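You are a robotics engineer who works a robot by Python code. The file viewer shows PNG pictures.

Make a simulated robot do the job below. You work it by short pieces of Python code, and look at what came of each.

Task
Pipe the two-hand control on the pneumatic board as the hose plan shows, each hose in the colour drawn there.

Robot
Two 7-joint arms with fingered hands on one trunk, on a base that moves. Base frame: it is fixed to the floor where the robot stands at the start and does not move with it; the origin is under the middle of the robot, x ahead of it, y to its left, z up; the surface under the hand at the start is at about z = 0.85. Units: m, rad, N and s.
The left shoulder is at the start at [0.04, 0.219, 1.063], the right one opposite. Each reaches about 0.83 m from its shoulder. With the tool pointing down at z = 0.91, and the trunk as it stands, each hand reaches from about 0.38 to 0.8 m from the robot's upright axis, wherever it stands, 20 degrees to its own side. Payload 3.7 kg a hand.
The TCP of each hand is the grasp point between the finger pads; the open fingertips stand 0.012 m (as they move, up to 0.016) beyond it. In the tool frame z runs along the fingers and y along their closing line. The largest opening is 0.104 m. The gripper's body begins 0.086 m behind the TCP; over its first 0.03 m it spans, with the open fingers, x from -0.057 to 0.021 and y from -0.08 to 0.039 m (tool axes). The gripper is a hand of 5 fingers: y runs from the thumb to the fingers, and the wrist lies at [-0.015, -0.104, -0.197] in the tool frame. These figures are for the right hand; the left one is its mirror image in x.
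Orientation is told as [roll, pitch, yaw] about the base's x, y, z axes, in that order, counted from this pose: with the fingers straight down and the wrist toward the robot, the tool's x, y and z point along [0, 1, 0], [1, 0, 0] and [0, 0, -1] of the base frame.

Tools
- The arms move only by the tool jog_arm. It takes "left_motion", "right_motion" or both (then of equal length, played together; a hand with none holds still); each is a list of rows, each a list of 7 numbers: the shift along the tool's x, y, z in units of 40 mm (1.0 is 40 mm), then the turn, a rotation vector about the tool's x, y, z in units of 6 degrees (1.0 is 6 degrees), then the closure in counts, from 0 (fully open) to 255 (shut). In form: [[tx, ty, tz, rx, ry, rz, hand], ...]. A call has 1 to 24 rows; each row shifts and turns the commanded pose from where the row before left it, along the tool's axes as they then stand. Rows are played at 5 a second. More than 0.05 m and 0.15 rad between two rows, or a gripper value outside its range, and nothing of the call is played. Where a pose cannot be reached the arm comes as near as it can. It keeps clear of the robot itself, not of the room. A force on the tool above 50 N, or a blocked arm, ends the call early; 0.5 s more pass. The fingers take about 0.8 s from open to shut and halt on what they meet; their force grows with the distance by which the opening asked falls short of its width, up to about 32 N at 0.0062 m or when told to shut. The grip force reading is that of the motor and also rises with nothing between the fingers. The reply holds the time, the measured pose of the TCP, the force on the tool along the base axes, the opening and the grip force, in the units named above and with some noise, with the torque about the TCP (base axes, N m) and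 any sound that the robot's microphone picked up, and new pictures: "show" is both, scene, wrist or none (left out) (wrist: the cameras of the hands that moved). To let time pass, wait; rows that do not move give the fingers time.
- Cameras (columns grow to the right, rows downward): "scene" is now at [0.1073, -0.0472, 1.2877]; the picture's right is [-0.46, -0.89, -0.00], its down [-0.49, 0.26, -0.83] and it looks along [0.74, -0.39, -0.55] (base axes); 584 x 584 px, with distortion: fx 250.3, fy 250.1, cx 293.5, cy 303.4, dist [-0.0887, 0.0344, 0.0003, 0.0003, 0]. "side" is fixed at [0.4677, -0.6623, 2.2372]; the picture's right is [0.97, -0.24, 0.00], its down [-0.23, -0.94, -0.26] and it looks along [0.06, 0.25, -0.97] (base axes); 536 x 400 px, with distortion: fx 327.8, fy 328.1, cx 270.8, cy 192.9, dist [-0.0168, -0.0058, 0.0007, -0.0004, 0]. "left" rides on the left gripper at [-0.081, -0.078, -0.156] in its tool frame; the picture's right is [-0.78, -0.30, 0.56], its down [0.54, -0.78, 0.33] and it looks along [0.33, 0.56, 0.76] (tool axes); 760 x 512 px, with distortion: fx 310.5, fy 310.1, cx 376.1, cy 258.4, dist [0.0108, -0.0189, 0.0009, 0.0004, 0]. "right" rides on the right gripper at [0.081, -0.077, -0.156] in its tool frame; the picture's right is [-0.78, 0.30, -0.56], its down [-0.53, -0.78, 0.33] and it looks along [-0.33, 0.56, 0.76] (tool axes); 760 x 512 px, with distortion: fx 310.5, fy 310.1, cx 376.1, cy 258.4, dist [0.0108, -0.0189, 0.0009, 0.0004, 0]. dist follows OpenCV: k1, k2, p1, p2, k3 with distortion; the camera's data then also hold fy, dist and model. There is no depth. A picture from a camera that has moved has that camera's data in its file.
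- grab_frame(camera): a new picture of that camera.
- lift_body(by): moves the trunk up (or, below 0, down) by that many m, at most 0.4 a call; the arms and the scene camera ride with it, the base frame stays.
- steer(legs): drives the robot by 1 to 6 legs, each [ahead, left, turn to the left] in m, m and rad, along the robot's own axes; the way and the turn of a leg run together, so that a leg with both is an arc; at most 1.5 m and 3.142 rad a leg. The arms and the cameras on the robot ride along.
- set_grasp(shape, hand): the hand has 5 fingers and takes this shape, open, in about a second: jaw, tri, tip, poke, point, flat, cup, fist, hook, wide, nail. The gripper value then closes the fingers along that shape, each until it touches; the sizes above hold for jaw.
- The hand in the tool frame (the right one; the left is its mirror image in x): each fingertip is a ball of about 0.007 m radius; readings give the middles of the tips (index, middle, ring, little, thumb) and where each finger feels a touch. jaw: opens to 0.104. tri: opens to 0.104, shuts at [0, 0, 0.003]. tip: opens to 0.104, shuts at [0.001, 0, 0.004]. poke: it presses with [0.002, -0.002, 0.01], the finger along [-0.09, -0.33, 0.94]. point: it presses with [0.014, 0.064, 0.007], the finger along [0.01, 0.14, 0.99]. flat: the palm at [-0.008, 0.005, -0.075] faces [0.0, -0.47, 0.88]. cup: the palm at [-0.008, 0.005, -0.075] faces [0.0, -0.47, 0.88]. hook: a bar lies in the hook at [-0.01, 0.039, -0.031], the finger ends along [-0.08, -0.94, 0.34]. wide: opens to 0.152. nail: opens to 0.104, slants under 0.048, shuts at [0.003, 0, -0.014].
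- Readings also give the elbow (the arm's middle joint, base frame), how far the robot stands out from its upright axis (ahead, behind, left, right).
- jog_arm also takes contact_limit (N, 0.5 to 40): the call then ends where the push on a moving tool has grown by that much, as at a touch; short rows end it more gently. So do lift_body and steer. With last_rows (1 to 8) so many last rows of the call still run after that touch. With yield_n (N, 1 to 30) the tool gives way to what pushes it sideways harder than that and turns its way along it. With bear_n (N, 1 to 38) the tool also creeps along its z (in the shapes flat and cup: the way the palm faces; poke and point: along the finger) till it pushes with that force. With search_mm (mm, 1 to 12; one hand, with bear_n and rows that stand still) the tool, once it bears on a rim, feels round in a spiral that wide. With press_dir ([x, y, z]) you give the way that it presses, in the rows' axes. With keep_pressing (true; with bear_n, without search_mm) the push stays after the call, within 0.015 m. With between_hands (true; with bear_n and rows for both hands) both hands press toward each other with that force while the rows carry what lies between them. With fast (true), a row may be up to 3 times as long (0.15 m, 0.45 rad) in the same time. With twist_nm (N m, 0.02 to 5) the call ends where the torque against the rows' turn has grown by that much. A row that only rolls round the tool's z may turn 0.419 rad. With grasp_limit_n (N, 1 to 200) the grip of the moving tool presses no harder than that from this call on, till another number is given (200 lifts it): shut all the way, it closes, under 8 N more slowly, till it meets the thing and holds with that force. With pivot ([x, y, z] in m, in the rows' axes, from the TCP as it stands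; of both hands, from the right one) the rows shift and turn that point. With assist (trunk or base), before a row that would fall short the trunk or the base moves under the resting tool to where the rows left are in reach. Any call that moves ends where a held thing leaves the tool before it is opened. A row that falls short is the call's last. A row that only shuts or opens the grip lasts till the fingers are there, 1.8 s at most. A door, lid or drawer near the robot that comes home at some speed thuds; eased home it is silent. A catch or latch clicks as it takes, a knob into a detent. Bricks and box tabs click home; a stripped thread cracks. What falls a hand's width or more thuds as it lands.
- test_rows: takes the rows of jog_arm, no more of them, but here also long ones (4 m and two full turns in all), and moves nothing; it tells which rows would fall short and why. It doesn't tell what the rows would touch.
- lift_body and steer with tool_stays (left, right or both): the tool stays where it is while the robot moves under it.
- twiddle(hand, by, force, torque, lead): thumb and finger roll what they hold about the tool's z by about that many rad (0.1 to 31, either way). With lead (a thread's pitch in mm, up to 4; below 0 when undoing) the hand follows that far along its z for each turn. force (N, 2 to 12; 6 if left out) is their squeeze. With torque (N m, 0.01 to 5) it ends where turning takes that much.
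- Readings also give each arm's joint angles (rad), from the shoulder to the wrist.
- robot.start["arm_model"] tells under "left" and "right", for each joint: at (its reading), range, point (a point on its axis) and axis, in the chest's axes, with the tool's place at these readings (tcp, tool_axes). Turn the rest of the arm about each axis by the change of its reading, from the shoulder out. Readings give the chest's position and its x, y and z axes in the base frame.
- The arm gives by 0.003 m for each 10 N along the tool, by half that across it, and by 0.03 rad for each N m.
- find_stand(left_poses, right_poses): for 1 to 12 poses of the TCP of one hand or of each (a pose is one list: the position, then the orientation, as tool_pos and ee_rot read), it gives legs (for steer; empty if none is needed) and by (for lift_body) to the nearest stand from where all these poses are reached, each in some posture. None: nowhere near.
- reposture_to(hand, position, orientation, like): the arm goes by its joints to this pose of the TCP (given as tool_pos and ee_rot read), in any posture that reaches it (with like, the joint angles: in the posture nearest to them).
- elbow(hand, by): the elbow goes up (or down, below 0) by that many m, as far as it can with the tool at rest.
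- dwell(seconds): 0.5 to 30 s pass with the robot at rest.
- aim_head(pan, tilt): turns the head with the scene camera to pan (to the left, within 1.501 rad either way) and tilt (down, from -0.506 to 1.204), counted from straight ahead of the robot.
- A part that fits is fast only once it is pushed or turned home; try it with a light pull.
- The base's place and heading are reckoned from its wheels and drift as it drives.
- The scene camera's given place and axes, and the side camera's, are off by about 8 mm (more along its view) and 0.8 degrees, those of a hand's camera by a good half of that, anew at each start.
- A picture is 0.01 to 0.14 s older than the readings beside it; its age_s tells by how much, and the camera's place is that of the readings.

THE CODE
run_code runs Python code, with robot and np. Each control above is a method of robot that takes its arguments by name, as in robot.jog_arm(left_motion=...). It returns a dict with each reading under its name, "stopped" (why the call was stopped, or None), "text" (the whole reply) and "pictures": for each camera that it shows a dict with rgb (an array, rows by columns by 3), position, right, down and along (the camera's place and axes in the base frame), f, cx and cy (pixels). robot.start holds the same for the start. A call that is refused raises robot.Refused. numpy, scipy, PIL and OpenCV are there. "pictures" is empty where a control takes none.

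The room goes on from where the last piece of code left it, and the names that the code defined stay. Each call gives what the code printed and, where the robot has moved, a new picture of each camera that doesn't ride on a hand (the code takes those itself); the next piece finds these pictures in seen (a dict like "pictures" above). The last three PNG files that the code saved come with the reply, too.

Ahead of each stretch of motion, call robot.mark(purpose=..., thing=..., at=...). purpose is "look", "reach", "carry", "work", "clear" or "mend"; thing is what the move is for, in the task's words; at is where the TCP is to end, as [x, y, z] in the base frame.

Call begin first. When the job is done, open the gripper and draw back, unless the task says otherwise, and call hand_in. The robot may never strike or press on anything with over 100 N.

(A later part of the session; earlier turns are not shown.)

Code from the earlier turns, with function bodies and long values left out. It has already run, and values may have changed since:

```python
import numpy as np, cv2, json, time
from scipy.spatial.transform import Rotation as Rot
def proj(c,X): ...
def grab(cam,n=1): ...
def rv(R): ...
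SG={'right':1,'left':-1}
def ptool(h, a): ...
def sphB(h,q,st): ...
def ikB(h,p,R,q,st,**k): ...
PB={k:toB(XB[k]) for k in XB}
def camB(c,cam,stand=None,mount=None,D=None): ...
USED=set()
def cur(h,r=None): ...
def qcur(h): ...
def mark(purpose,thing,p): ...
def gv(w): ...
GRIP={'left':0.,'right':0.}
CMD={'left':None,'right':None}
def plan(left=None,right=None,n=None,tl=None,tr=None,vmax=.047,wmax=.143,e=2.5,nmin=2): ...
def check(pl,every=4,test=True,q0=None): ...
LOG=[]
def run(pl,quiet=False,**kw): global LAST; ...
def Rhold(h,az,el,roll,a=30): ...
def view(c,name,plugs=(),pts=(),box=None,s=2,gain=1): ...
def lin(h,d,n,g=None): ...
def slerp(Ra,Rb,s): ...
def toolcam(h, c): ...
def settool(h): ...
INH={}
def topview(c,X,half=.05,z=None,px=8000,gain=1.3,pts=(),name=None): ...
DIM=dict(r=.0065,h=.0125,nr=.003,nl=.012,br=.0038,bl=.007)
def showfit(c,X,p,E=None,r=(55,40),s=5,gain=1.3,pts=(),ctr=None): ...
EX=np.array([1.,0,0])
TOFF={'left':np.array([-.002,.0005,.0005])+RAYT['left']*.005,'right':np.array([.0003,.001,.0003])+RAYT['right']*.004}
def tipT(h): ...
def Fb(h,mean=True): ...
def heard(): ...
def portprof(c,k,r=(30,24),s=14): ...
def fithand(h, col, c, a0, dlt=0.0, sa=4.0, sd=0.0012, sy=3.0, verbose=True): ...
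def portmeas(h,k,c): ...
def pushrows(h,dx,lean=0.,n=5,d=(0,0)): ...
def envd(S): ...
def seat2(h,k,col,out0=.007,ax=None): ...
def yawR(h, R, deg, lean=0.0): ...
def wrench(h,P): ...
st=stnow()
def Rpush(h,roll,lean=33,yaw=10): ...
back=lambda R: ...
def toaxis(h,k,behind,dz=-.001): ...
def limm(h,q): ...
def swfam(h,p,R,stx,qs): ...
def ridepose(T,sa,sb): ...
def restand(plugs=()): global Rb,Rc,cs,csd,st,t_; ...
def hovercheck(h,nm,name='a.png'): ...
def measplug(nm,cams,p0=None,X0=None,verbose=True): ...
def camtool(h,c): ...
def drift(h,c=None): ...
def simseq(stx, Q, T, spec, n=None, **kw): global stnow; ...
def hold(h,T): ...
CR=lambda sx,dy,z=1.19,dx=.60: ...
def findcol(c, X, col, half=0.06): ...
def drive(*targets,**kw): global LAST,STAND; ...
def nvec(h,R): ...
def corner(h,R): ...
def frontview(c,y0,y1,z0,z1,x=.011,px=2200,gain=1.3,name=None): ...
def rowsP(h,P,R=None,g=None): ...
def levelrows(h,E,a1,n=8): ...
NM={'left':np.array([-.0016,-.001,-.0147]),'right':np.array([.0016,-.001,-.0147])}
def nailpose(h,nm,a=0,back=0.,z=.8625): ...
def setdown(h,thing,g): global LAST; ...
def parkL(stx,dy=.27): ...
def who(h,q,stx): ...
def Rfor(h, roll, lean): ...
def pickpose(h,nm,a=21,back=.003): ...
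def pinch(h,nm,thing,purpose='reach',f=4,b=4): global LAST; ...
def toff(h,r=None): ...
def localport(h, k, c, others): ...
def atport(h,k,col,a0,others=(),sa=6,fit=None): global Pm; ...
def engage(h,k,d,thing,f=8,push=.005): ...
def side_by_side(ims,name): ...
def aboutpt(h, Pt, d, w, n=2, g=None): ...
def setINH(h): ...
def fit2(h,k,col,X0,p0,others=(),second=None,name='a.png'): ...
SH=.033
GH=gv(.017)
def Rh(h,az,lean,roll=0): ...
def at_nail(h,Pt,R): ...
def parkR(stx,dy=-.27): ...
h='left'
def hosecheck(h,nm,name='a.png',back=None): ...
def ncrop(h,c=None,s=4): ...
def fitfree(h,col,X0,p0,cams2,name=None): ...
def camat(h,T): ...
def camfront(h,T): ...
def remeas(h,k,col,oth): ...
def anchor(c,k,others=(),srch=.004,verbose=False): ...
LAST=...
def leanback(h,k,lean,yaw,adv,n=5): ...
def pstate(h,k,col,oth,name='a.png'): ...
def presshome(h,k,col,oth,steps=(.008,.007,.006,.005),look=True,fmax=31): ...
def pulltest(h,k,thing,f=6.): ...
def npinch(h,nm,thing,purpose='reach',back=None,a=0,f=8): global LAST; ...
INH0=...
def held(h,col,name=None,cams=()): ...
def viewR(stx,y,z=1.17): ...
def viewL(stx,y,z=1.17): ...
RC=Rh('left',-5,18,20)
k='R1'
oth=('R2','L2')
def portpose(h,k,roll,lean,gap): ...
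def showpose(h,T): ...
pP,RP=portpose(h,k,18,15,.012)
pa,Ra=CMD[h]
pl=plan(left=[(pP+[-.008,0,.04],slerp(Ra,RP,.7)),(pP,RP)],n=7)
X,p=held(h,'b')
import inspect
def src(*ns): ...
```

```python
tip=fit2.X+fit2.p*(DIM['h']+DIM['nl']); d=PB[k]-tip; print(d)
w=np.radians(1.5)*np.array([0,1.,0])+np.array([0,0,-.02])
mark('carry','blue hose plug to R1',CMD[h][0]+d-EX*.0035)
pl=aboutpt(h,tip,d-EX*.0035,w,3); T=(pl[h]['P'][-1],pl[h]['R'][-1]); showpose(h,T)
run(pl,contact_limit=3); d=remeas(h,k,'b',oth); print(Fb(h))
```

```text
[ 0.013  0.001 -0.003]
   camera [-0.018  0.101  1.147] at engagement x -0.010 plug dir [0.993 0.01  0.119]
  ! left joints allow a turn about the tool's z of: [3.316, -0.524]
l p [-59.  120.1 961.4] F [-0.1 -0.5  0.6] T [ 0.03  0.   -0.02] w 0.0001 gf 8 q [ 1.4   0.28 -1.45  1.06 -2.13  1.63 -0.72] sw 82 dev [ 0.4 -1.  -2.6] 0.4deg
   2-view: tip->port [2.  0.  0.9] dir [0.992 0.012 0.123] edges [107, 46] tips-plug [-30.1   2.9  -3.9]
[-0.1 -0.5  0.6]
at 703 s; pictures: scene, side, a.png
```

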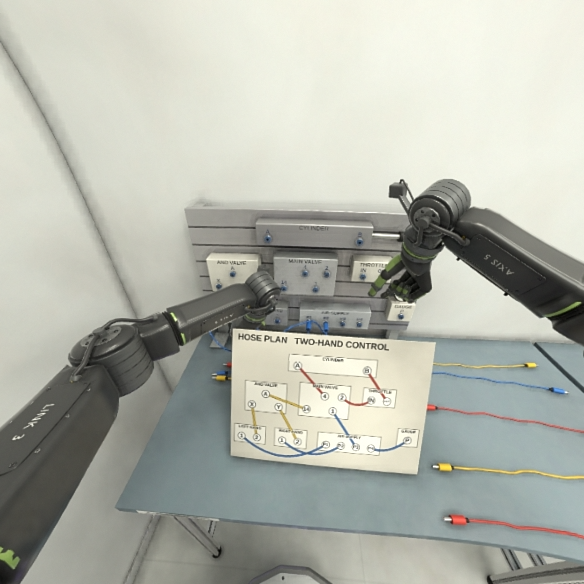

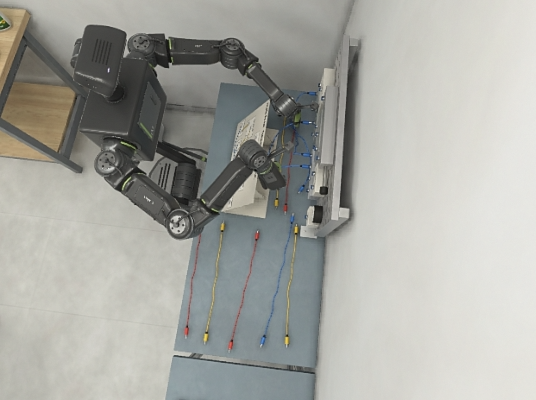

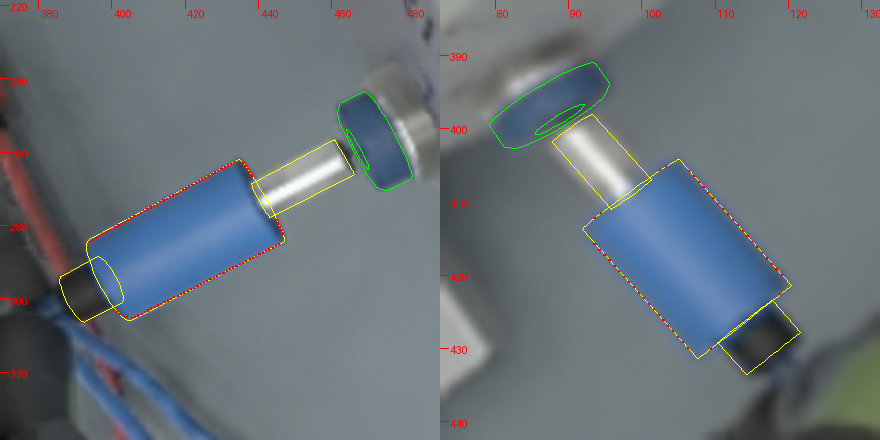

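```python
def feed(h,k,d,thing,depth=.006,lim=3):
    p0=CMD[h][0]; L=d[0]+depth; n=max(3,int(np.ceil(L/.0013))); S=np.linspace(0,L,n+1)[1:]; sl=fit2.p[2]/fit2.p[0]; sy=fit2.p[1]/fit2.p[0]
    P=[p0+np.array([s,d[1]*min(1,s/max(d[0],1e-3))+sy*max(0,s-d[0]),d[2]*min(1,s/max(d[0],1e-3))+sl*max(0,s-d[0])]) for s in S]
    mark('work',thing,P[-1]); return run(rowsP(h,P),contact_limit=lim)
feed(h,k,d,'blue hose plug into R1'); print(Fb(h)); d=remeas(h,k,'b',oth)
```

```text
STOPPED stopped in row 7 (left hand): the force on the tool changed by as much as was asked; the commanded pose now lies on the row's line, as far along as the tool got
  ! left joints allow a turn about the tool's z of: [3.316, -0.524]
  ! stopped in row 7 (left hand): the force on the tool changed by as much as was asked; the commanded pose now lies on the row's line, as far along as the tool got
l p [-55.  121.  963.6] F [-1.8 -0.8 -0.7] T [ 0.03 -0.03  0.02] w 0.0001 gf 8 q [ 1.4   0.26 -1.45  1.02 -2.13  1.62 -0.74] sw 82 dev [-5.  -1.5 -1. ] 0.2deg
[-1.8 -0.8 -0.7]
Traceback (most recent call last):
  File "code275", line 5, in <module>
    feed(h,k,d,'blue hose plug into R1'); print(Fb(h)); d=remeas(h,k,'b',oth)
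                                                          ~~~~~~^^^^^^^^^^^^^
  File "code260", line 2, in remeas
    T_=CMD[h]; d=fit2(h,k,col,T_[0]+T_[1]@INH[h][0],T_[1]@INH[h][1],oth); setINH(h); return d
                              ~~^^^
TypeError: 'NoneType' object is not subscriptable
at 705 s; pictures: scene, side
```

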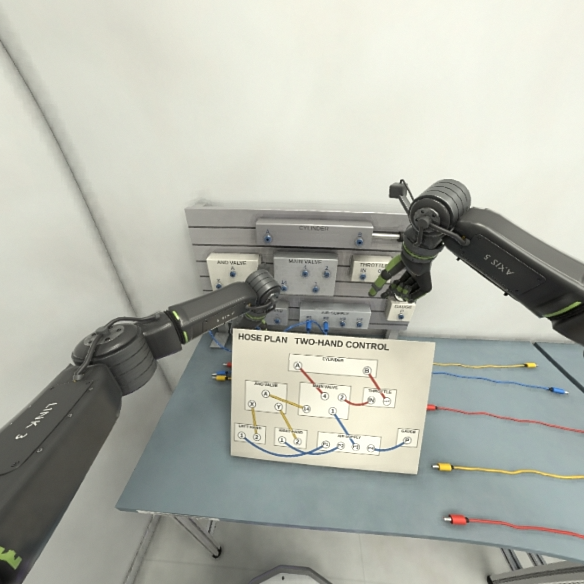

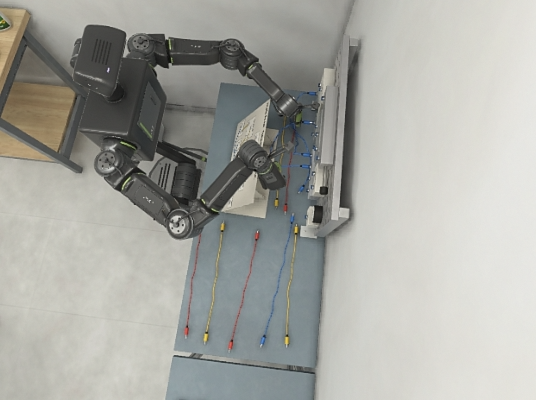

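```python
def remeas(h,k,col,oth):
    if CMD[h] is None: settool(h)
    T_=CMD[h]; d=fit2(h,k,col,T_[0]+T_[1]@INH[h][0],T_[1]@INH[h][1],oth); setINH(h); return d
d=remeas(h,k,'b',oth)
```

```text
2-view: tip->port [-2.6 -0.1  0.5] dir [0.995 0.003 0.095] edges [109, 46] tips-plug [-29.9   3.2  -4. ]
at 705 s; pictures: a.png
```

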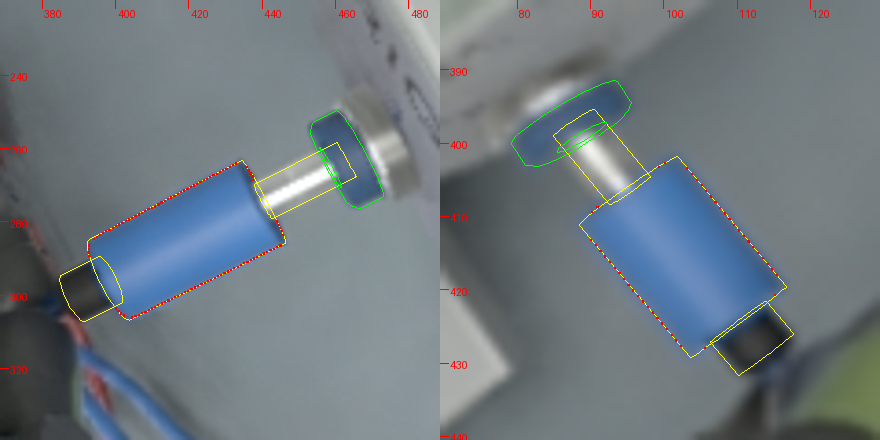

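```python
mark('work','blue hose plug into R1',CMD[h][0]+EX*.02)
pl=leanback(h,k,12,6,.005); T=(pl[h]['P'][-1],pl[h]['R'][-1]); print(camfront(h,T)); check(pl,0,test=False)
run(pl,grasp_limit_n=24); cmd=CMD[h]; fit2(h,k,'b',fit2.X,fit2.p,oth); CMD[h]=cmd; print(wrench(h,PB[k]))
```

```text
[-0.034  0.108  1.154]
rows 5
left card 0.010 gus 0.075 board 0.003 table 0.099 wall 0.110 other 0.166 chest 0.130 -err -0.000 lim 0.391
  ! left joints allow a turn about the tool's z of: [1.396, -1.047]
l p [-48.3 120.1 966.3] F [-4.5 -0.3  0. ] T [ 0.04 -0.06  0.04] w 0.0001 gf 24 q [ 1.38  0.28 -1.47  1.12 -2.23  1.61 -0.46] sw 82 dev [-2.2 -1.3 -0.2] 0.6deg
   2-view: tip->port [-6.1 -0.3  0.6] dir [ 1.    -0.007  0.026] edges [101, 48] tips-plug [-27.9   1.1  -2.7]
(array([-4.5, -0.3,  0. ]), array([0.04 , 0.007, 0.041]))
at 706 s; pictures: scene, side, a.png
```

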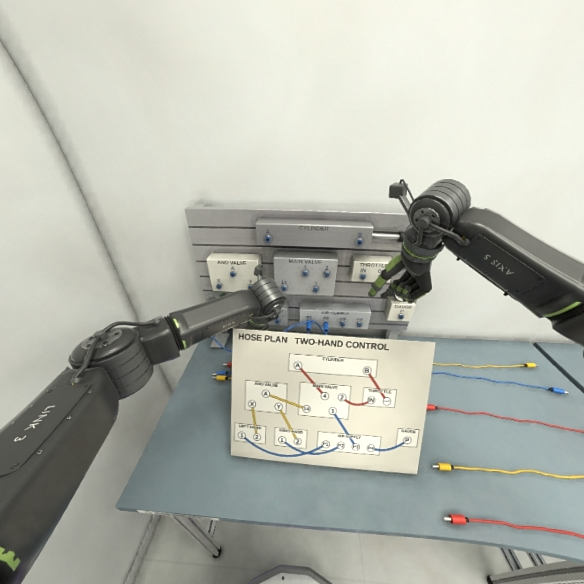

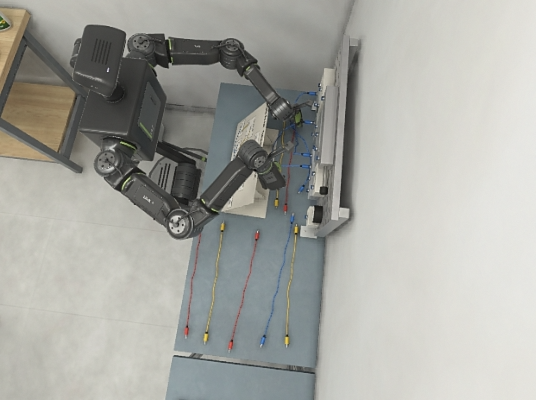

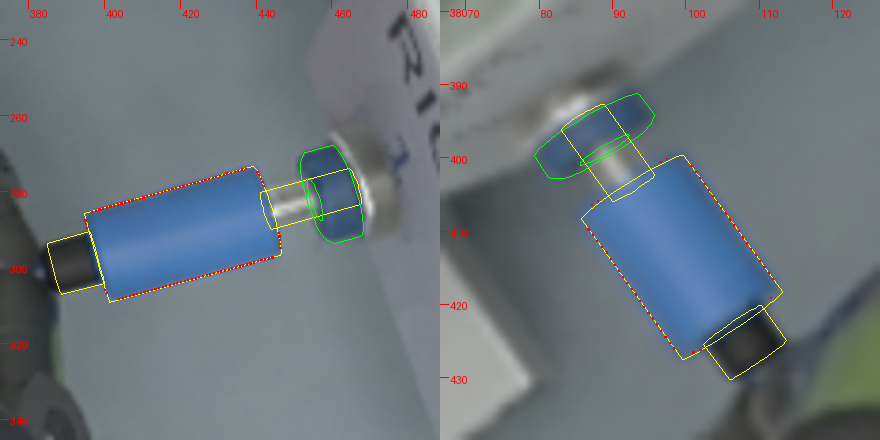

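```python
mark('work','blue hose plug into R1',CMD[h][0]+EX*.015)
ok=presshome(h,k,'b',oth); print(ok); cmd=CMD[h]; fit2(h,k,'b',fit2.X,fit2.p,oth); CMD[h]=cmd; print(wrench(h,PB[k]))
```

```text
step 0 [-0.7  0.1] [-15.    0.8   0.3] [-0.025  0.001 -0.028] NO TOUCH []
   2-view: tip->port [-7.5 -0.1 -0.1] dir [0.999 0.014 0.041] edges [101, 48] tips-plug [-27.6   0.5  -2.1]
 step 1 [0.5 0. ] [-18.8   0.7   1.2] [-0.008  0.058 -0.006] NO TOUCH ['heard: snap']
True
   2-view: tip->port [-12.4  -0.2   0.2] dir [0.999 0.01  0.038] edges [91, 42] tips-plug [-26.1   0.1  -2. ]
(array([-18.8,   0.7,   1.2]), array([-0.008,  0.058, -0.006]))
at 709 s; pictures: scene, side, a.png
```

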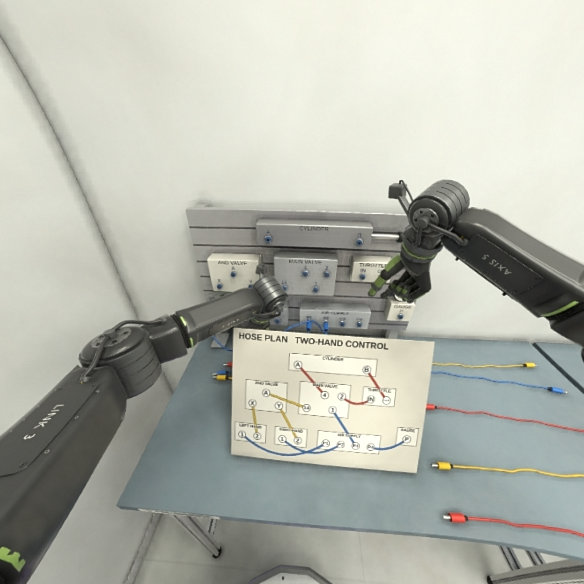

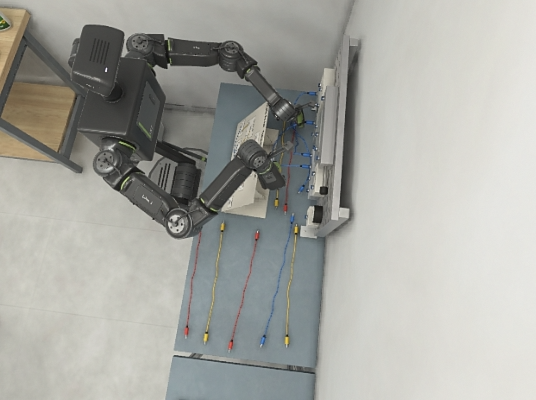

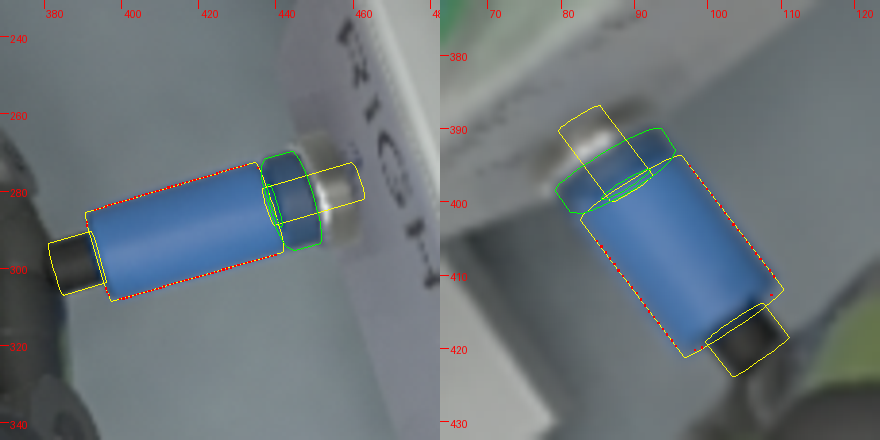

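```python
im=pulltest(h,k,'blue hose plug in R1',f=8); im.save('a.png')
```

```text
pull [2.7 0.5 0.3] []
at 710 s; pictures: scene, side, a.png
```

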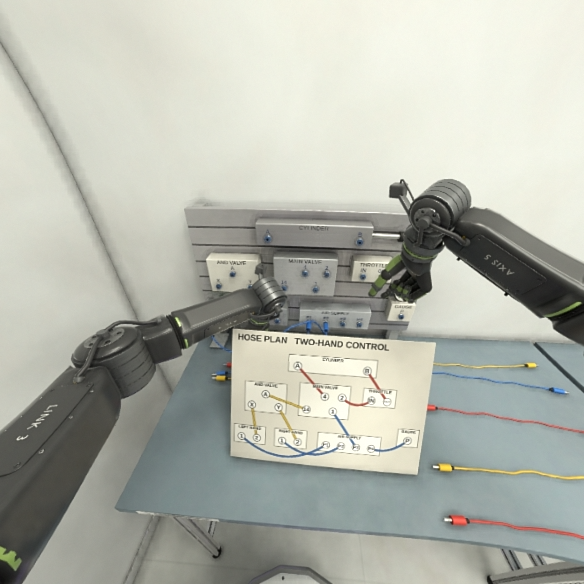

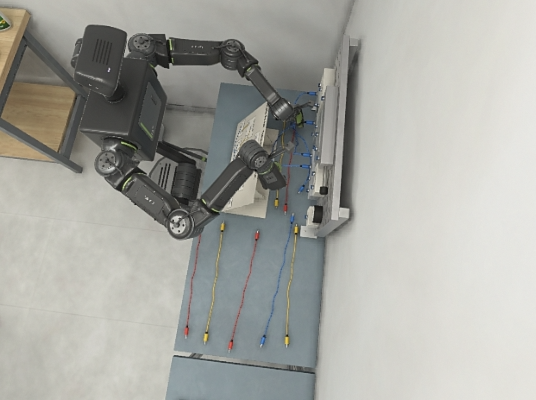

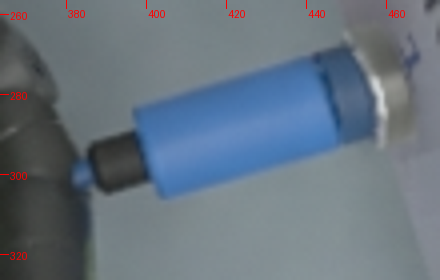

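```python
mark('work','blue hose plug in R1, light pull',CMD[h][0]-EX*.0025)
run(lin(h,[-.0025,0,0],2),quiet=True); print(wrench(h,PB[k]),heard()); cmd=CMD[h]; fit2(h,k,'b',fit2.X,fit2.p,oth); CMD[h]=cmd
def pulltest(h,k,thing,f=7.):
    F_,_=wrench(h,PB[k]); s=(-F_[0]+f)/2.1*.001+.0027; mark('work',thing+', light pull',CMD[h][0]-EX*s)
    run(lin(h,[-s,0,0],4),quiet=True); F_,M_=wrench(h,PB[k]); print('   pull',F_,heard()); c0_=grab(h,2); c=camB(c0_,h)
    return view(c,None,box=tuple((proj(c,PB[k]-EX*.016)[0].round()+[-55,-35]).tolist()+(proj(c,PB[k]-EX*.016)[0].round()+[55,35]).tolist()),s=4,gain=1.4)
view(camB(grab('left',3),'left'),'b.png',s=1.5,gain=1.4); view(camB(grab('right',3),'right'),'c.png',s=1.5,gain=1.4)
```

```text
(array([6.7, 1.8, 0.5]), array([ 0.003,  0.086, -0.063])) []
   2-view: tip->port [-12.1  -0.3   0.3] dir [1.    0.013 0.025] edges [91, 43] tips-plug [-30.8   0.1  -0.7]
at 711 s; pictures: scene, side, a.png, b.png, c.png
```

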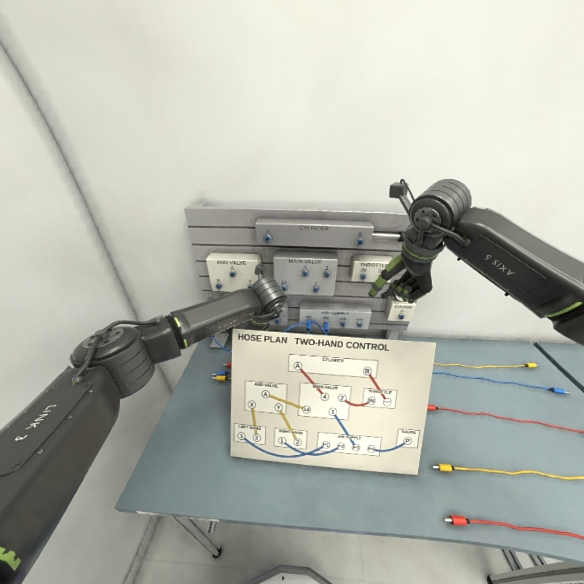

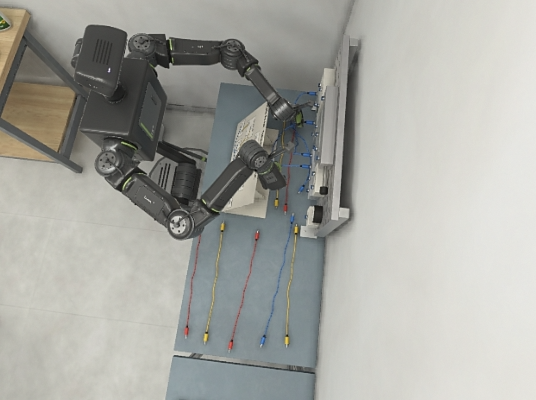

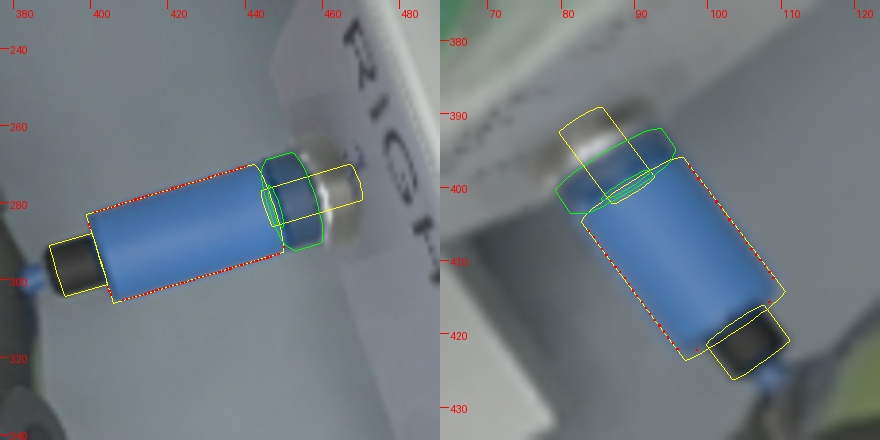

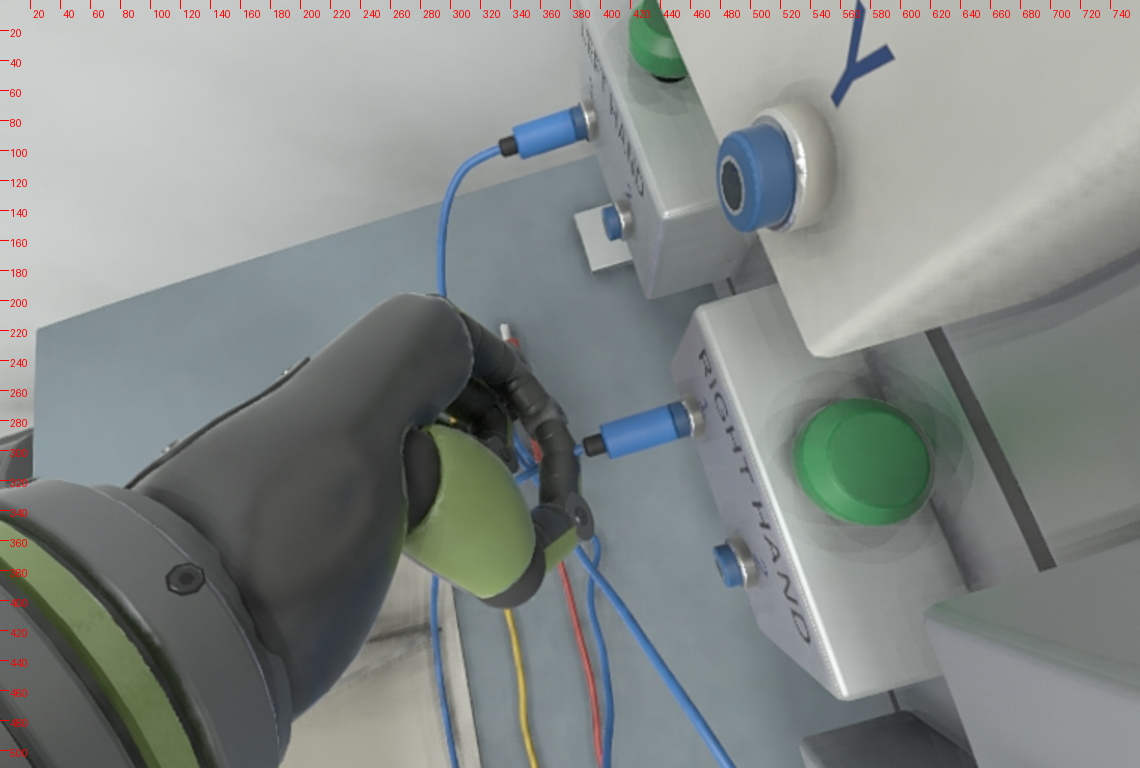

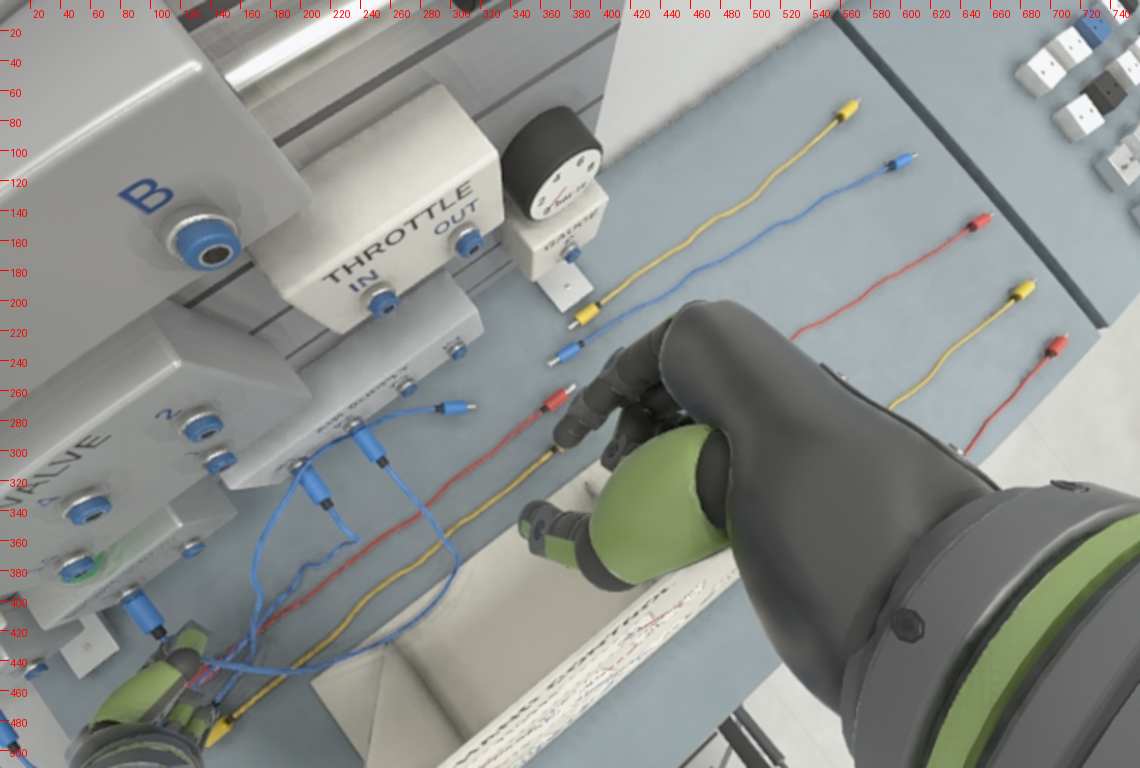

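```python
USED.add('R1')
cr=camB(grab('right',4),'right'); cs=camB(grab('scene',3),'scene'); csd=camB(grab('side',3),'side')
measplug('b4a',[cr,csd]); measplug('b4b',[cr,csd,cs],X0=np.array([-.105,-.765,.857]))
for nm in ['y3a','y3b','r2b','y1b','r1b','r3b']: measplug(nm,[cr,csd])
Q={x:qcur(x) for x in ('left','right')}; T={x:CMD[x] for x in Q}
G,R=nailpose('right','b4a',back=SH); print(G)
INH['right']=INH0['right']
for sy in (None,-.07,-.12):
    stx=st if sy is None else (-.695,sy,0.01,st[3]); print('--- stand',np.round(stx,3))
    T1={x:ridepose(T[x],st,stx) for x in T}; T1['left']=viewL(stx,stx[1]+.2); Q1=dict(Q); Q1['left']=ikB('left',*T1['left'],Q['left'],stx)
    if isinstance(Q1['left'],tuple): Q1['left']=Q1['left'][0]
    Q2,T2=simseq(stx,Q1,T1,dict(right=[(G+[-.03,-.01,.2],R,GH),(G+[0,0,.022],R,GH),(G,R,GH)]))
    Tp=portpose('right','P3',24,15,.012)
    Q3,T3=simseq(stx,Q2,T2,dict(right=[(G+[-.02,0,.1],R,255),(np.array([-.08,-.24,1.05]),slerp(R,Tp[1],.6),255),(Tp[0]+[-.015,0,.02],Tp[1],255),(Tp[0],Tp[1],255)]))
showpose('right',Tp)
```

```text
b4a [ -38.1 -271.7  857. ] az 84.8 moved 1.7
b4b [-102.7 -761.5  856.9] az -100.7 moved 4.2
y3a [ -16.5 -315.7  857. ] az 91.2 moved 1.5
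y3b [  -9.5 -748.4  856.9] az -84.9 moved 3.6
r2b [-223.8 -791.6  856.9] az -96.2 moved 6.6
y1b [-323.8 -775.2  856.9] az -90.7 moved 5.9
r1b [-402.8 -762.9  856.9] az -85.7 moved 5.2
r3b [ -71.7 -227.7  857. ] az -90.3 moved 4.5
[-0.042 -0.305  0.848]
--- stand [-0.689 -0.025  0.01   1.236]
rows 18
right card -0.015 gus 0.048 board 0.010 table -0.014 wall 0.115 other 0.289 chest 0.166 -err -0.000 lim 0.278
    {'r': ([1.17, 0.67, -1.51, 1.11, -2.26, 0.76, -2.31], 90)}
rows 22
right card -0.024 gus 0.053 board 0.014 table -0.005 wall 0.117 other 0.193 chest 0.124 -err -0.000 lim 0.253
    {'r': ([1.32, 0.26, -1.32, 1.11, -2.19, 1.66, -0.63], 74)}
--- stand [-0.695 -0.07   0.01   1.236]
rows 18
right card -0.015 gus 0.048 board 0.010 table -0.014 wall 0.115 other 0.287 chest 0.157 -err -0.000 lim 0.278
    {'r': ([1.19, 0.58, -1.54, 1.1, -2.31, 0.8, -2.21], 90)}
rows 22
right card -0.024 gus 0.053 board 0.014 table -0.005 wall 0.117 other 0.148 chest 0.108 -err -0.000 lim 0.251
    {'r': ([1.34, 0.11, -1.32, 0.97, -2.2, 1.65, -0.63], 73)}
--- stand [-0.695 -0.12   0.01   1.236]
rows 18
right card -0.015 gus 0.048 board 0.010 table -0.014 wall 0.115 other 0.258 chest 0.146 -err -0.000 lim 0.277
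    {'r': ([1.21, 0.48, -1.58, 1.09, -2.35, 0.85, -2.11], 89)}
rows 22
right card -0.024 gus 0.053 board 0.014 table -0.005 wall 0.117 other 0.099 chest 0.091 -err -0.000 lim 0.247
    {'r': ([1.36, -0.04, -1.33, 0.8, -2.22, 1.63, -0.63], 72)}
   camera [-0.027 -0.117  1.152] at engagement x -0.011 plug dir [ 0.993 -0.05   0.111]
at 711 s; pictures: none, as the robot has not moved
```

```python
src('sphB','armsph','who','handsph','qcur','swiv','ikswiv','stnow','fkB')
print(np.array(LAST['left_fingertips']))
for sy in (None,-.12,-.2,-.28):
    stx=st if sy is None else (-.695,sy,0.01,st[3]); print('--- stand',np.round(stx,3))
    for a in (0,10,20):
        G,R=nailpose('right','b4a',back=SH,a=a)
        r=ikB('right',G,R,np.array([1.17, 0.67, -1.51, 1.11, -2.26, 0.76, -2.31]),stx); q=r[0] if isinstance(r,tuple) else r
        try:
            S=sphB('right',q,stx); print(a,q.round(2),{k_:round(v,3) for k_,v in envd(S).items()})
        except Exception as e: print(e)
```

```text
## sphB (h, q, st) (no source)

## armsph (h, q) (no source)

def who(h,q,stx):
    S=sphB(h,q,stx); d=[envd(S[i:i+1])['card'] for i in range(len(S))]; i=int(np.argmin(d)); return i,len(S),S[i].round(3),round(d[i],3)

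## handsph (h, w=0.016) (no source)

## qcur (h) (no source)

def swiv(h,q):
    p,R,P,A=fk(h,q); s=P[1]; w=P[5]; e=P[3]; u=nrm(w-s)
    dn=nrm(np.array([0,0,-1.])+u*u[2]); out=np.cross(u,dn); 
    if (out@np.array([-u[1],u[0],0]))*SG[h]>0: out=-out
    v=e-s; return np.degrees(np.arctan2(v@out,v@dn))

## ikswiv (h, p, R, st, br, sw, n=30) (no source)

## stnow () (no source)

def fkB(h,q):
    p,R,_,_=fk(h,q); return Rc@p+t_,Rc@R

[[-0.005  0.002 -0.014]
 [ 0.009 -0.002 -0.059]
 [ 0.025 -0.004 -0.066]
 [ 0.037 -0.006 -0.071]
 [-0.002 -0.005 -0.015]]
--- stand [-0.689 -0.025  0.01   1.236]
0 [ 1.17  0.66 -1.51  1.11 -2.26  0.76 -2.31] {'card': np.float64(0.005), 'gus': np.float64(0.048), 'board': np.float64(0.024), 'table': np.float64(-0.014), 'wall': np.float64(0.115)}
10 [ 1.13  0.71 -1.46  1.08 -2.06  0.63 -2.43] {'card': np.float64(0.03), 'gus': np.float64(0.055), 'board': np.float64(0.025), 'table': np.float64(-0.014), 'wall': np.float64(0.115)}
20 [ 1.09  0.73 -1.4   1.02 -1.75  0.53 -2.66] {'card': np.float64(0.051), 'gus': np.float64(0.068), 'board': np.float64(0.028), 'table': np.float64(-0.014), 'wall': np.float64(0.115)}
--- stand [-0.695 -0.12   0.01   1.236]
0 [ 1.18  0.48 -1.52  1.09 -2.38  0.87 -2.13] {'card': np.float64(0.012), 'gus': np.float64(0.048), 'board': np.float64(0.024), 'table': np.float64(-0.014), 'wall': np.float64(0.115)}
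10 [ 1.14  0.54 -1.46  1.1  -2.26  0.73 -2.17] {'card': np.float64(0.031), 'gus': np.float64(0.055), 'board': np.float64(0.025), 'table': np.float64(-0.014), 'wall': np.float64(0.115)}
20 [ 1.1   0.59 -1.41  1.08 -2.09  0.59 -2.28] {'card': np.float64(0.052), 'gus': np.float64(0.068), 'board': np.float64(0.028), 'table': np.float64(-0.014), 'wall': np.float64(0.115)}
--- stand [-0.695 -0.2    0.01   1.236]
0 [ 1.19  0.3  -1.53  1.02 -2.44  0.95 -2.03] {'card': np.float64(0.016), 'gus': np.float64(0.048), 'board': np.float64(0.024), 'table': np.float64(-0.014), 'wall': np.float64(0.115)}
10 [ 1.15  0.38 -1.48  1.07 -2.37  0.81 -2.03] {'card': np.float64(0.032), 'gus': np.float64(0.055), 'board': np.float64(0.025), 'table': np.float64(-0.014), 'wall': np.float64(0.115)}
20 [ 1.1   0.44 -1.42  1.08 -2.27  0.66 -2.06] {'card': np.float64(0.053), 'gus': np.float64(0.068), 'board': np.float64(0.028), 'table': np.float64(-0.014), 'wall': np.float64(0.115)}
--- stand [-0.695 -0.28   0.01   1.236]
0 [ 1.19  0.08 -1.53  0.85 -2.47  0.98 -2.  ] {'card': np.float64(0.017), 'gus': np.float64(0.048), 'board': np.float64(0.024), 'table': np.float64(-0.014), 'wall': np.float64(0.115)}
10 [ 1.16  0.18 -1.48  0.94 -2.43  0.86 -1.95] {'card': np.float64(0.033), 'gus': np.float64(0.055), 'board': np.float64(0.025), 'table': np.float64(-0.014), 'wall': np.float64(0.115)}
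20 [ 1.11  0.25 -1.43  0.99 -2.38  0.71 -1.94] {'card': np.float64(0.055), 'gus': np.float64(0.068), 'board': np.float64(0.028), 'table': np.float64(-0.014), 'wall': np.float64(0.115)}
at 711 s; pictures: none, as the robot has not moved
```

```python
def inh_a(h,a): # nominal plug pose in the hand for a pick with lean a
    Q_=Rot.from_rotvec(np.array([0,-np.radians(a)*SG[h],0])).as_matrix(); m=NM[h]+TOFF[h]; return (m+Q_@(INH0[h][0]-m),Q_@INH0[h][1])
print(SG,NM,inh_a('right',6))
A_=6; INH['right']=inh_a('right',A_)
G,R=nailpose('right','b4a',back=SH,a=A_); stx=st
T1=dict(T); T1['left']=viewL(stx,.15); Q1=dict(Q); r=ikB('left',*T1['left'],Q['left'],stx); Q1['left']=r[0] if isinstance(r,tuple) else r
wR=[(np.array([-.075,-.31,1.09]),slerp(T['right'][1],R,.55),GH),(G+[-.005,-.025,.10],R,GH),(G+[0,0,.022],R,GH)]
Q2,T2=simseq(stx,Q1,T1,dict(right=wR))
Q2,T2=simseq(stx,Q2,T2,dict(right=[(G,R,GH)]))
Tp=portpose('right','P3',24,20,.012)
Q3,T3=simseq(stx,Q2,T2,dict(right=[(G+[0,-.015,.08],R,255),(np.array([-.055,-.30,1.01]),slerp(R,Tp[1],.2),255),(np.array([-.075,-.21,1.03]),slerp(R,Tp[1],.7),255),(Tp[0]+[-.008,-.01,.015],Tp[1],255),(Tp[0],Tp[1],255)]))
showpose('right',Tp)
```

```text
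{'right': 1, 'left': -1} {'left': array([-0.002, -0.001, -0.015]), 'right': array([ 0.002, -0.001, -0.015])} (array([ 0.032, -0.001, -0.004]), array([0.97 , 0.   , 0.242]))
rows 15
right card 0.010 gus 0.069 board 0.011 table 0.008 wall 0.115 other 0.267 chest 0.168 -err -0.000 lim 0.283
    {'r': ([1.17, 0.72, -1.45, 1.14, -2.14, 0.73, -2.37], 88)}
rows 2
right card 0.018 gus 0.052 board 0.017 table -0.014 wall 0.115 other 0.318 chest 0.169 -err -0.000 lim 0.623
    {'r': ([1.14, 0.69, -1.46, 1.09, -2.15, 0.69, -2.38], 89)}
rows 20
right card 0.008 gus 0.047 board 0.009 table -0.005 wall 0.115 other 0.170 chest 0.127 -err -0.000 lim 0.306
    {'r': ([1.3, 0.29, -1.31, 1.2, -2.26, 1.65, -0.54], 73)}
   camera [-0.042 -0.119  1.155] at engagement x -0.025 plug dir [ 0.995 -0.043  0.095]
at 711 s; pictures: none, as the robot has not moved
```

```python
def relwps(h,lift=.05):
    p,R=CMD[h]; n_=nvec(h,R); return [(p+EX*.002+n_*.012,R,GH),(p+n_*lift-EX*.008,R,GH)]
def letgo(h,thing,end):
    global LAST
    mark('clear',thing,end); p,R=CMD[h]; F_,_=wrench(h,p); s=float(np.clip(F_[0]/2.1*.001,-.004,.004))
    run(rowsP(h,[p+EX*s,p+EX*s],g=[255,GH]),quiet=True,grasp_limit_n=8); GRIP[h]=GH
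letgo('left','blue hose at R1',viewL(st,.165)[0])
mark('reach','third blue hose',G+[0,0,.022])
LAST=robot.set_grasp(shape='nail',hand='right'); GRIP['right']=0
wR=[(np.array([-.075,-.32,1.10]),slerp(T['right'][1],R,.55),GH),(G+[-.003,-.03,.10],R,GH),(G+[0,0,.022],R,GH)]
pl=plan(left=relwps('left')+[viewL(st,.165)+(GH,)],right=wR); check(pl,0,test=False); print(LAST['left_grip_width'])
```

```text
rows 15
left card 0.014 gus 0.079 board 0.017 table 0.106 wall 0.124 other 0.179 chest 0.131 -err -0.000 lim 0.268
right card 0.012 gus 0.069 board 0.010 table 0.008 wall 0.115 other 0.179 chest 0.168 -err -0.000 lim 0.281
0.0186
at 713 s; pictures: scene, side
```

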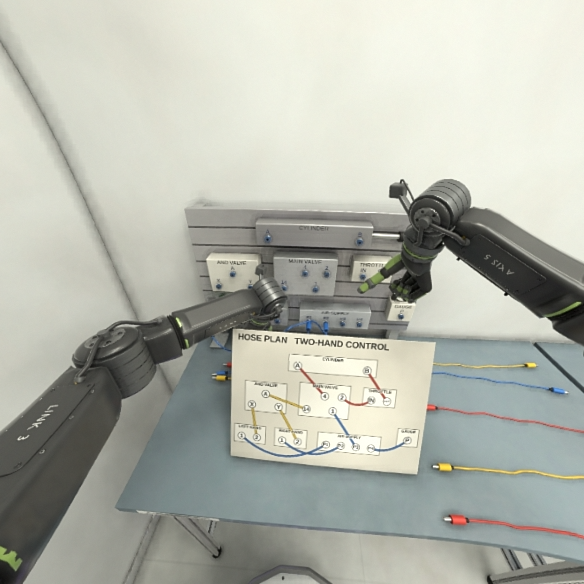

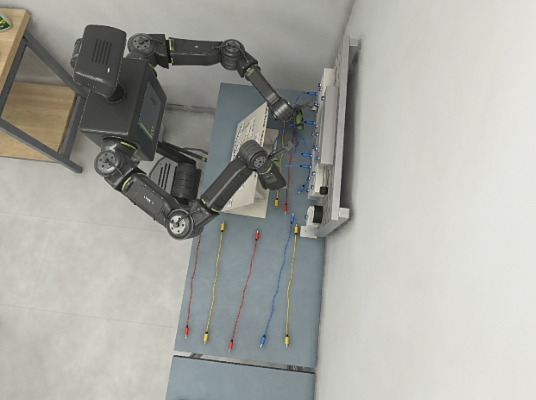

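```python
cr=camB(grab('right',3),'right'); csd=camB(grab('side',4),'side')
pts=[np.array([x,-.289,1.075]) for x in (-.02,-.01,0,.01,.02)]
side_by_side([view(cr,None,pts=pts,box=(310,50,430,200),s=4,gain=1.2),view(csd,None,pts=pts,box=(285,185,345,245),s=10,gain=1.2)],'a.png')
```

```text
at 713 s; pictures: a.png
```

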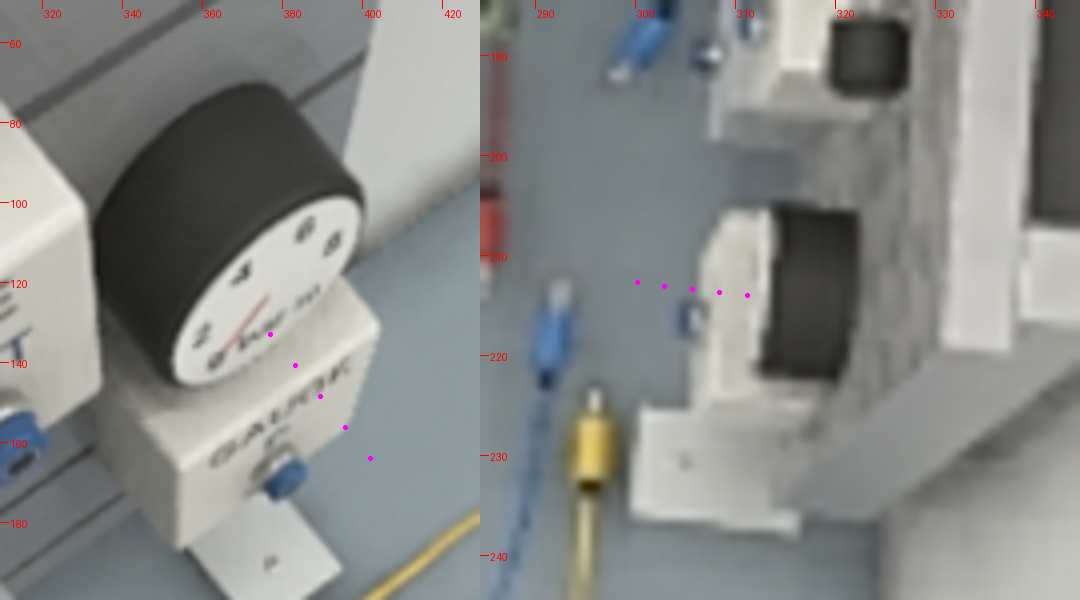

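```python
mark('reach','third blue hose',G+[0,0,.022]); run(pl,contact_limit=None) if False else run(pl)
def hosecheck(h,nm,name='a.png',back=None,a=0):
    back=SH if back is None else back; c0_=grab(h,3); c=camB(c0_,h); CMD[h]=toolcam(h,c0_); X,p=measplug(nm,[c]); G,R=nailpose(h,nm,back=back,a=a)
    print('  to go',((G-CMD[h][0])*1000).round(1),'turn %.1f'%np.degrees(np.linalg.norm(rv(R@CMD[h][1].T))))
    fg=G+(np.array(LAST[h+'_fingertips'])[[0,4]]+TOFF[h]*.7)@R.T
    side_by_side([showfit(c,X,p,r=(70,45),s=4,ctr=X-p*.015,gain=1.5),topview(c,X-p*.015,.05,z=.856,px=3600,pts=fg,gain=1.5)],name)
hosecheck('right','b4a',a=A_); view(camB(grab('left',3),'left'),'b.png',s=1.5,gain=1.4)
```

```text
! left joints allow a turn about the tool's z of: [1.571, -1.222]
  ! right joints allow a turn about the tool's z of: [1.396, -0.175]
l p [-106.8  162.9 1170.6] F [0.9 0.8 0.2] T [-0.01  0.02 -0.02] w 0.0186 gf 0 q [ 1.66  0.64 -1.25  1.46 -1.86  1.72 -1.15] sw 76 dev [ 2.2 -2.1  0.6] 0.2deg
r p [ -40.4 -298.7  871.4] F [-0.6 -0.4  0.7] T [-0.    0.01  0.  ] w 0.0164 gf 0 q [ 1.17  0.72 -1.43  1.15 -2.15  0.75 -2.38] sw 87 dev [1.5 5.1 1.7] 0.2deg
b4a [ -36.2 -273.6  856.9] az 84.7 moved 2.7
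  to go [  0.8  -6.1 -24.5] turn 0.4
at 717 s; pictures: scene, side, a.png, b.png
```

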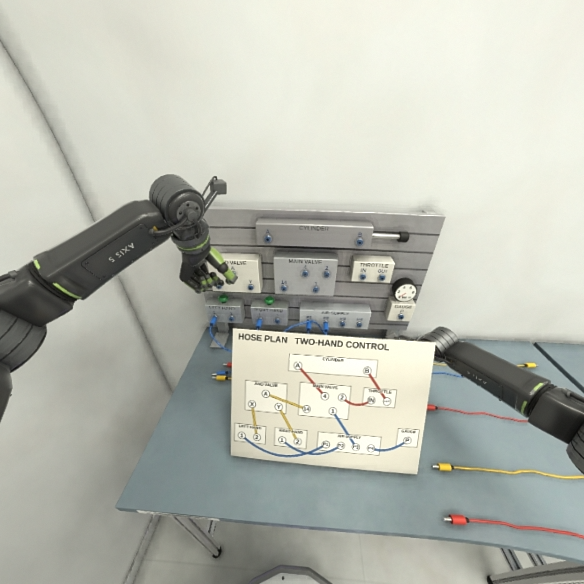

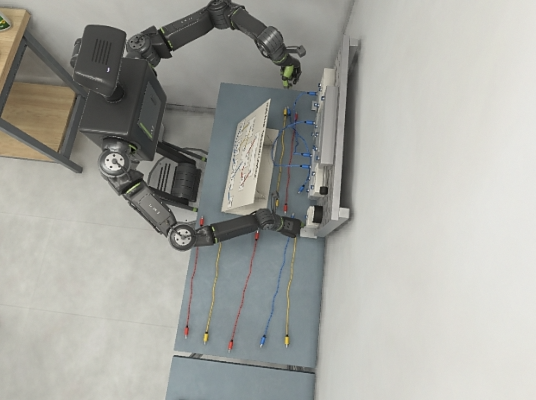

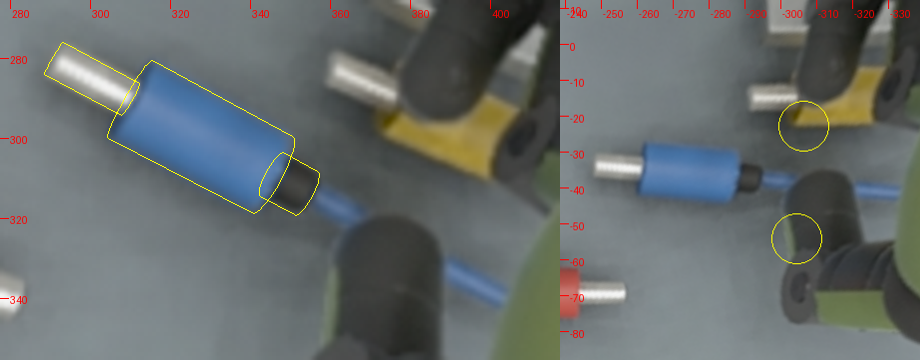

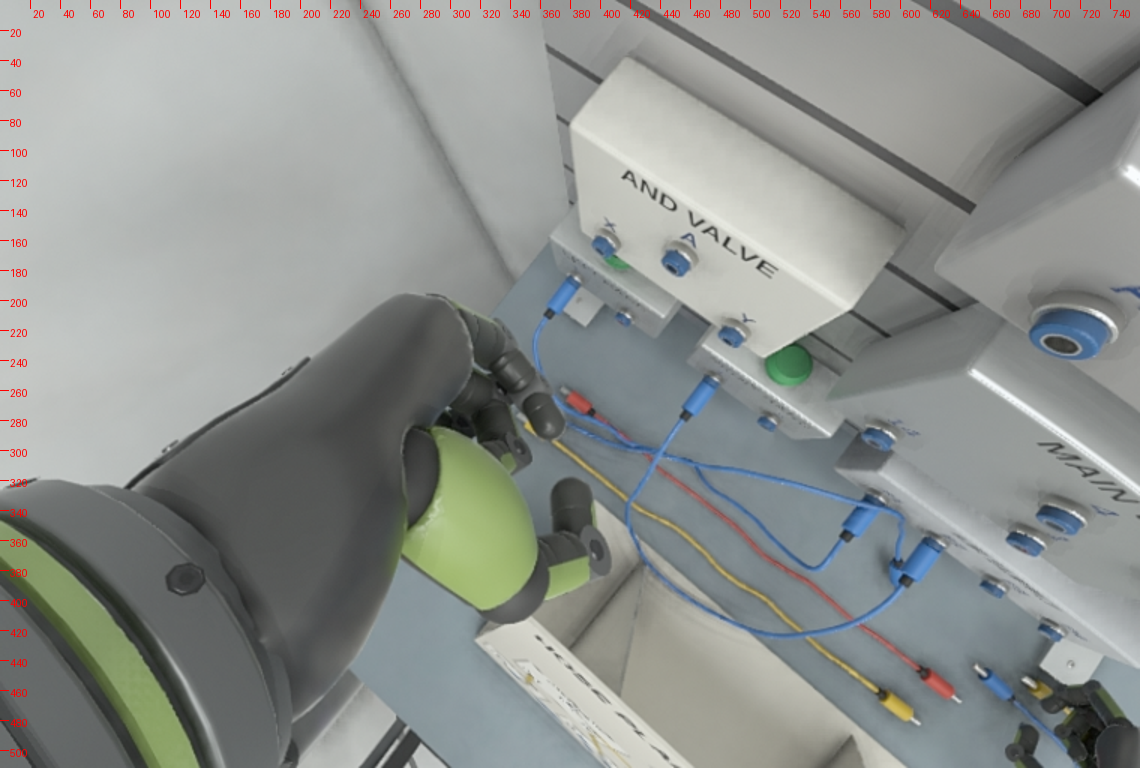

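```python
def npinch(h,nm,thing,purpose='reach',back=None,a=0,f=8,off=(0,0,0),g=None):
    global LAST
    G,R=nailpose(h,nm,a=a,back=SH if back is None else back); G=G+np.array(off); mark(purpose,thing,G+[0,0,-.003]); g=GRIP[h] if g is None else g
    pl=plan(**{h:[(G+[0,0,.006],R,g),(G+[0,0,-.009],R,g)]},n=7,e=.5,**{'t'+h[0]:[.43,1]})
    LAST=robot.jog_arm(**{h+'_motion':pl[h]['rows'].tolist()},contact_limit=3); LOG.append(LAST); GRIP[h]=g
    tz=lambda:((cur(h)[0]+np.array(LAST[h+'_fingertips'])[[0,4]]@R.T)[:,2]*1000).round(1); s='  down: %s %s %s'%(tz(),Fb(h),'stopped' if LAST['stopped'] else 'NO STOP')
    if tz().min()>863: print(s); CMD[h]=None; raise RuntimeError('stopped high')
    LAST=robot.jog_arm(**{h+'_motion':[[0,0,0,0,0,0,g]]*2+[[0,0,0,0,0,0,255]]},grasp_limit_n=f,bear_n=3,press_dir=(R.T@[0,0,-1]).tolist()); GRIP[h]=255; LOG.append(LAST)
    c_=settool(h); print(s,' shut:',tz(),Fb(h),'gf',LAST[h+'_gripper_force']); return c_
h='right'; c_=npinch(h,'b4a','third blue hose',back=.032,a=A_,off=(-.003,0,0),g=gv(.011)); ncrop(h).save('a.png')
```

```text
down: [867.4 868.4] [-0.2 -0.2 -0.4] stopped
Traceback (most recent call last):
  File "code287", line 10, in <module>
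    h='right'; c_=npinch(h,'b4a','third blue hose',back=.032,a=A_,off=(-.003,0,0),g=gv(.011)); ncrop(h).save('a.png')
                  ~~~~~~^^^^^^^^^^^^^^^^^^^^^^^^^^^^^^^^^^^^^^^^^^^^^^^^^^^^^^^^^^^^^^^^^^^^^
  File "code287", line 7, in npinch
    if tz().min()>863: print(s); CMD[h]=None; raise RuntimeError('stopped high')
                                              ^^^^^^^^^^^^^^^^^^^^^^^^^^^^^^^^^^
RuntimeError: stopped high
at 719 s; pictures: scene, side
```

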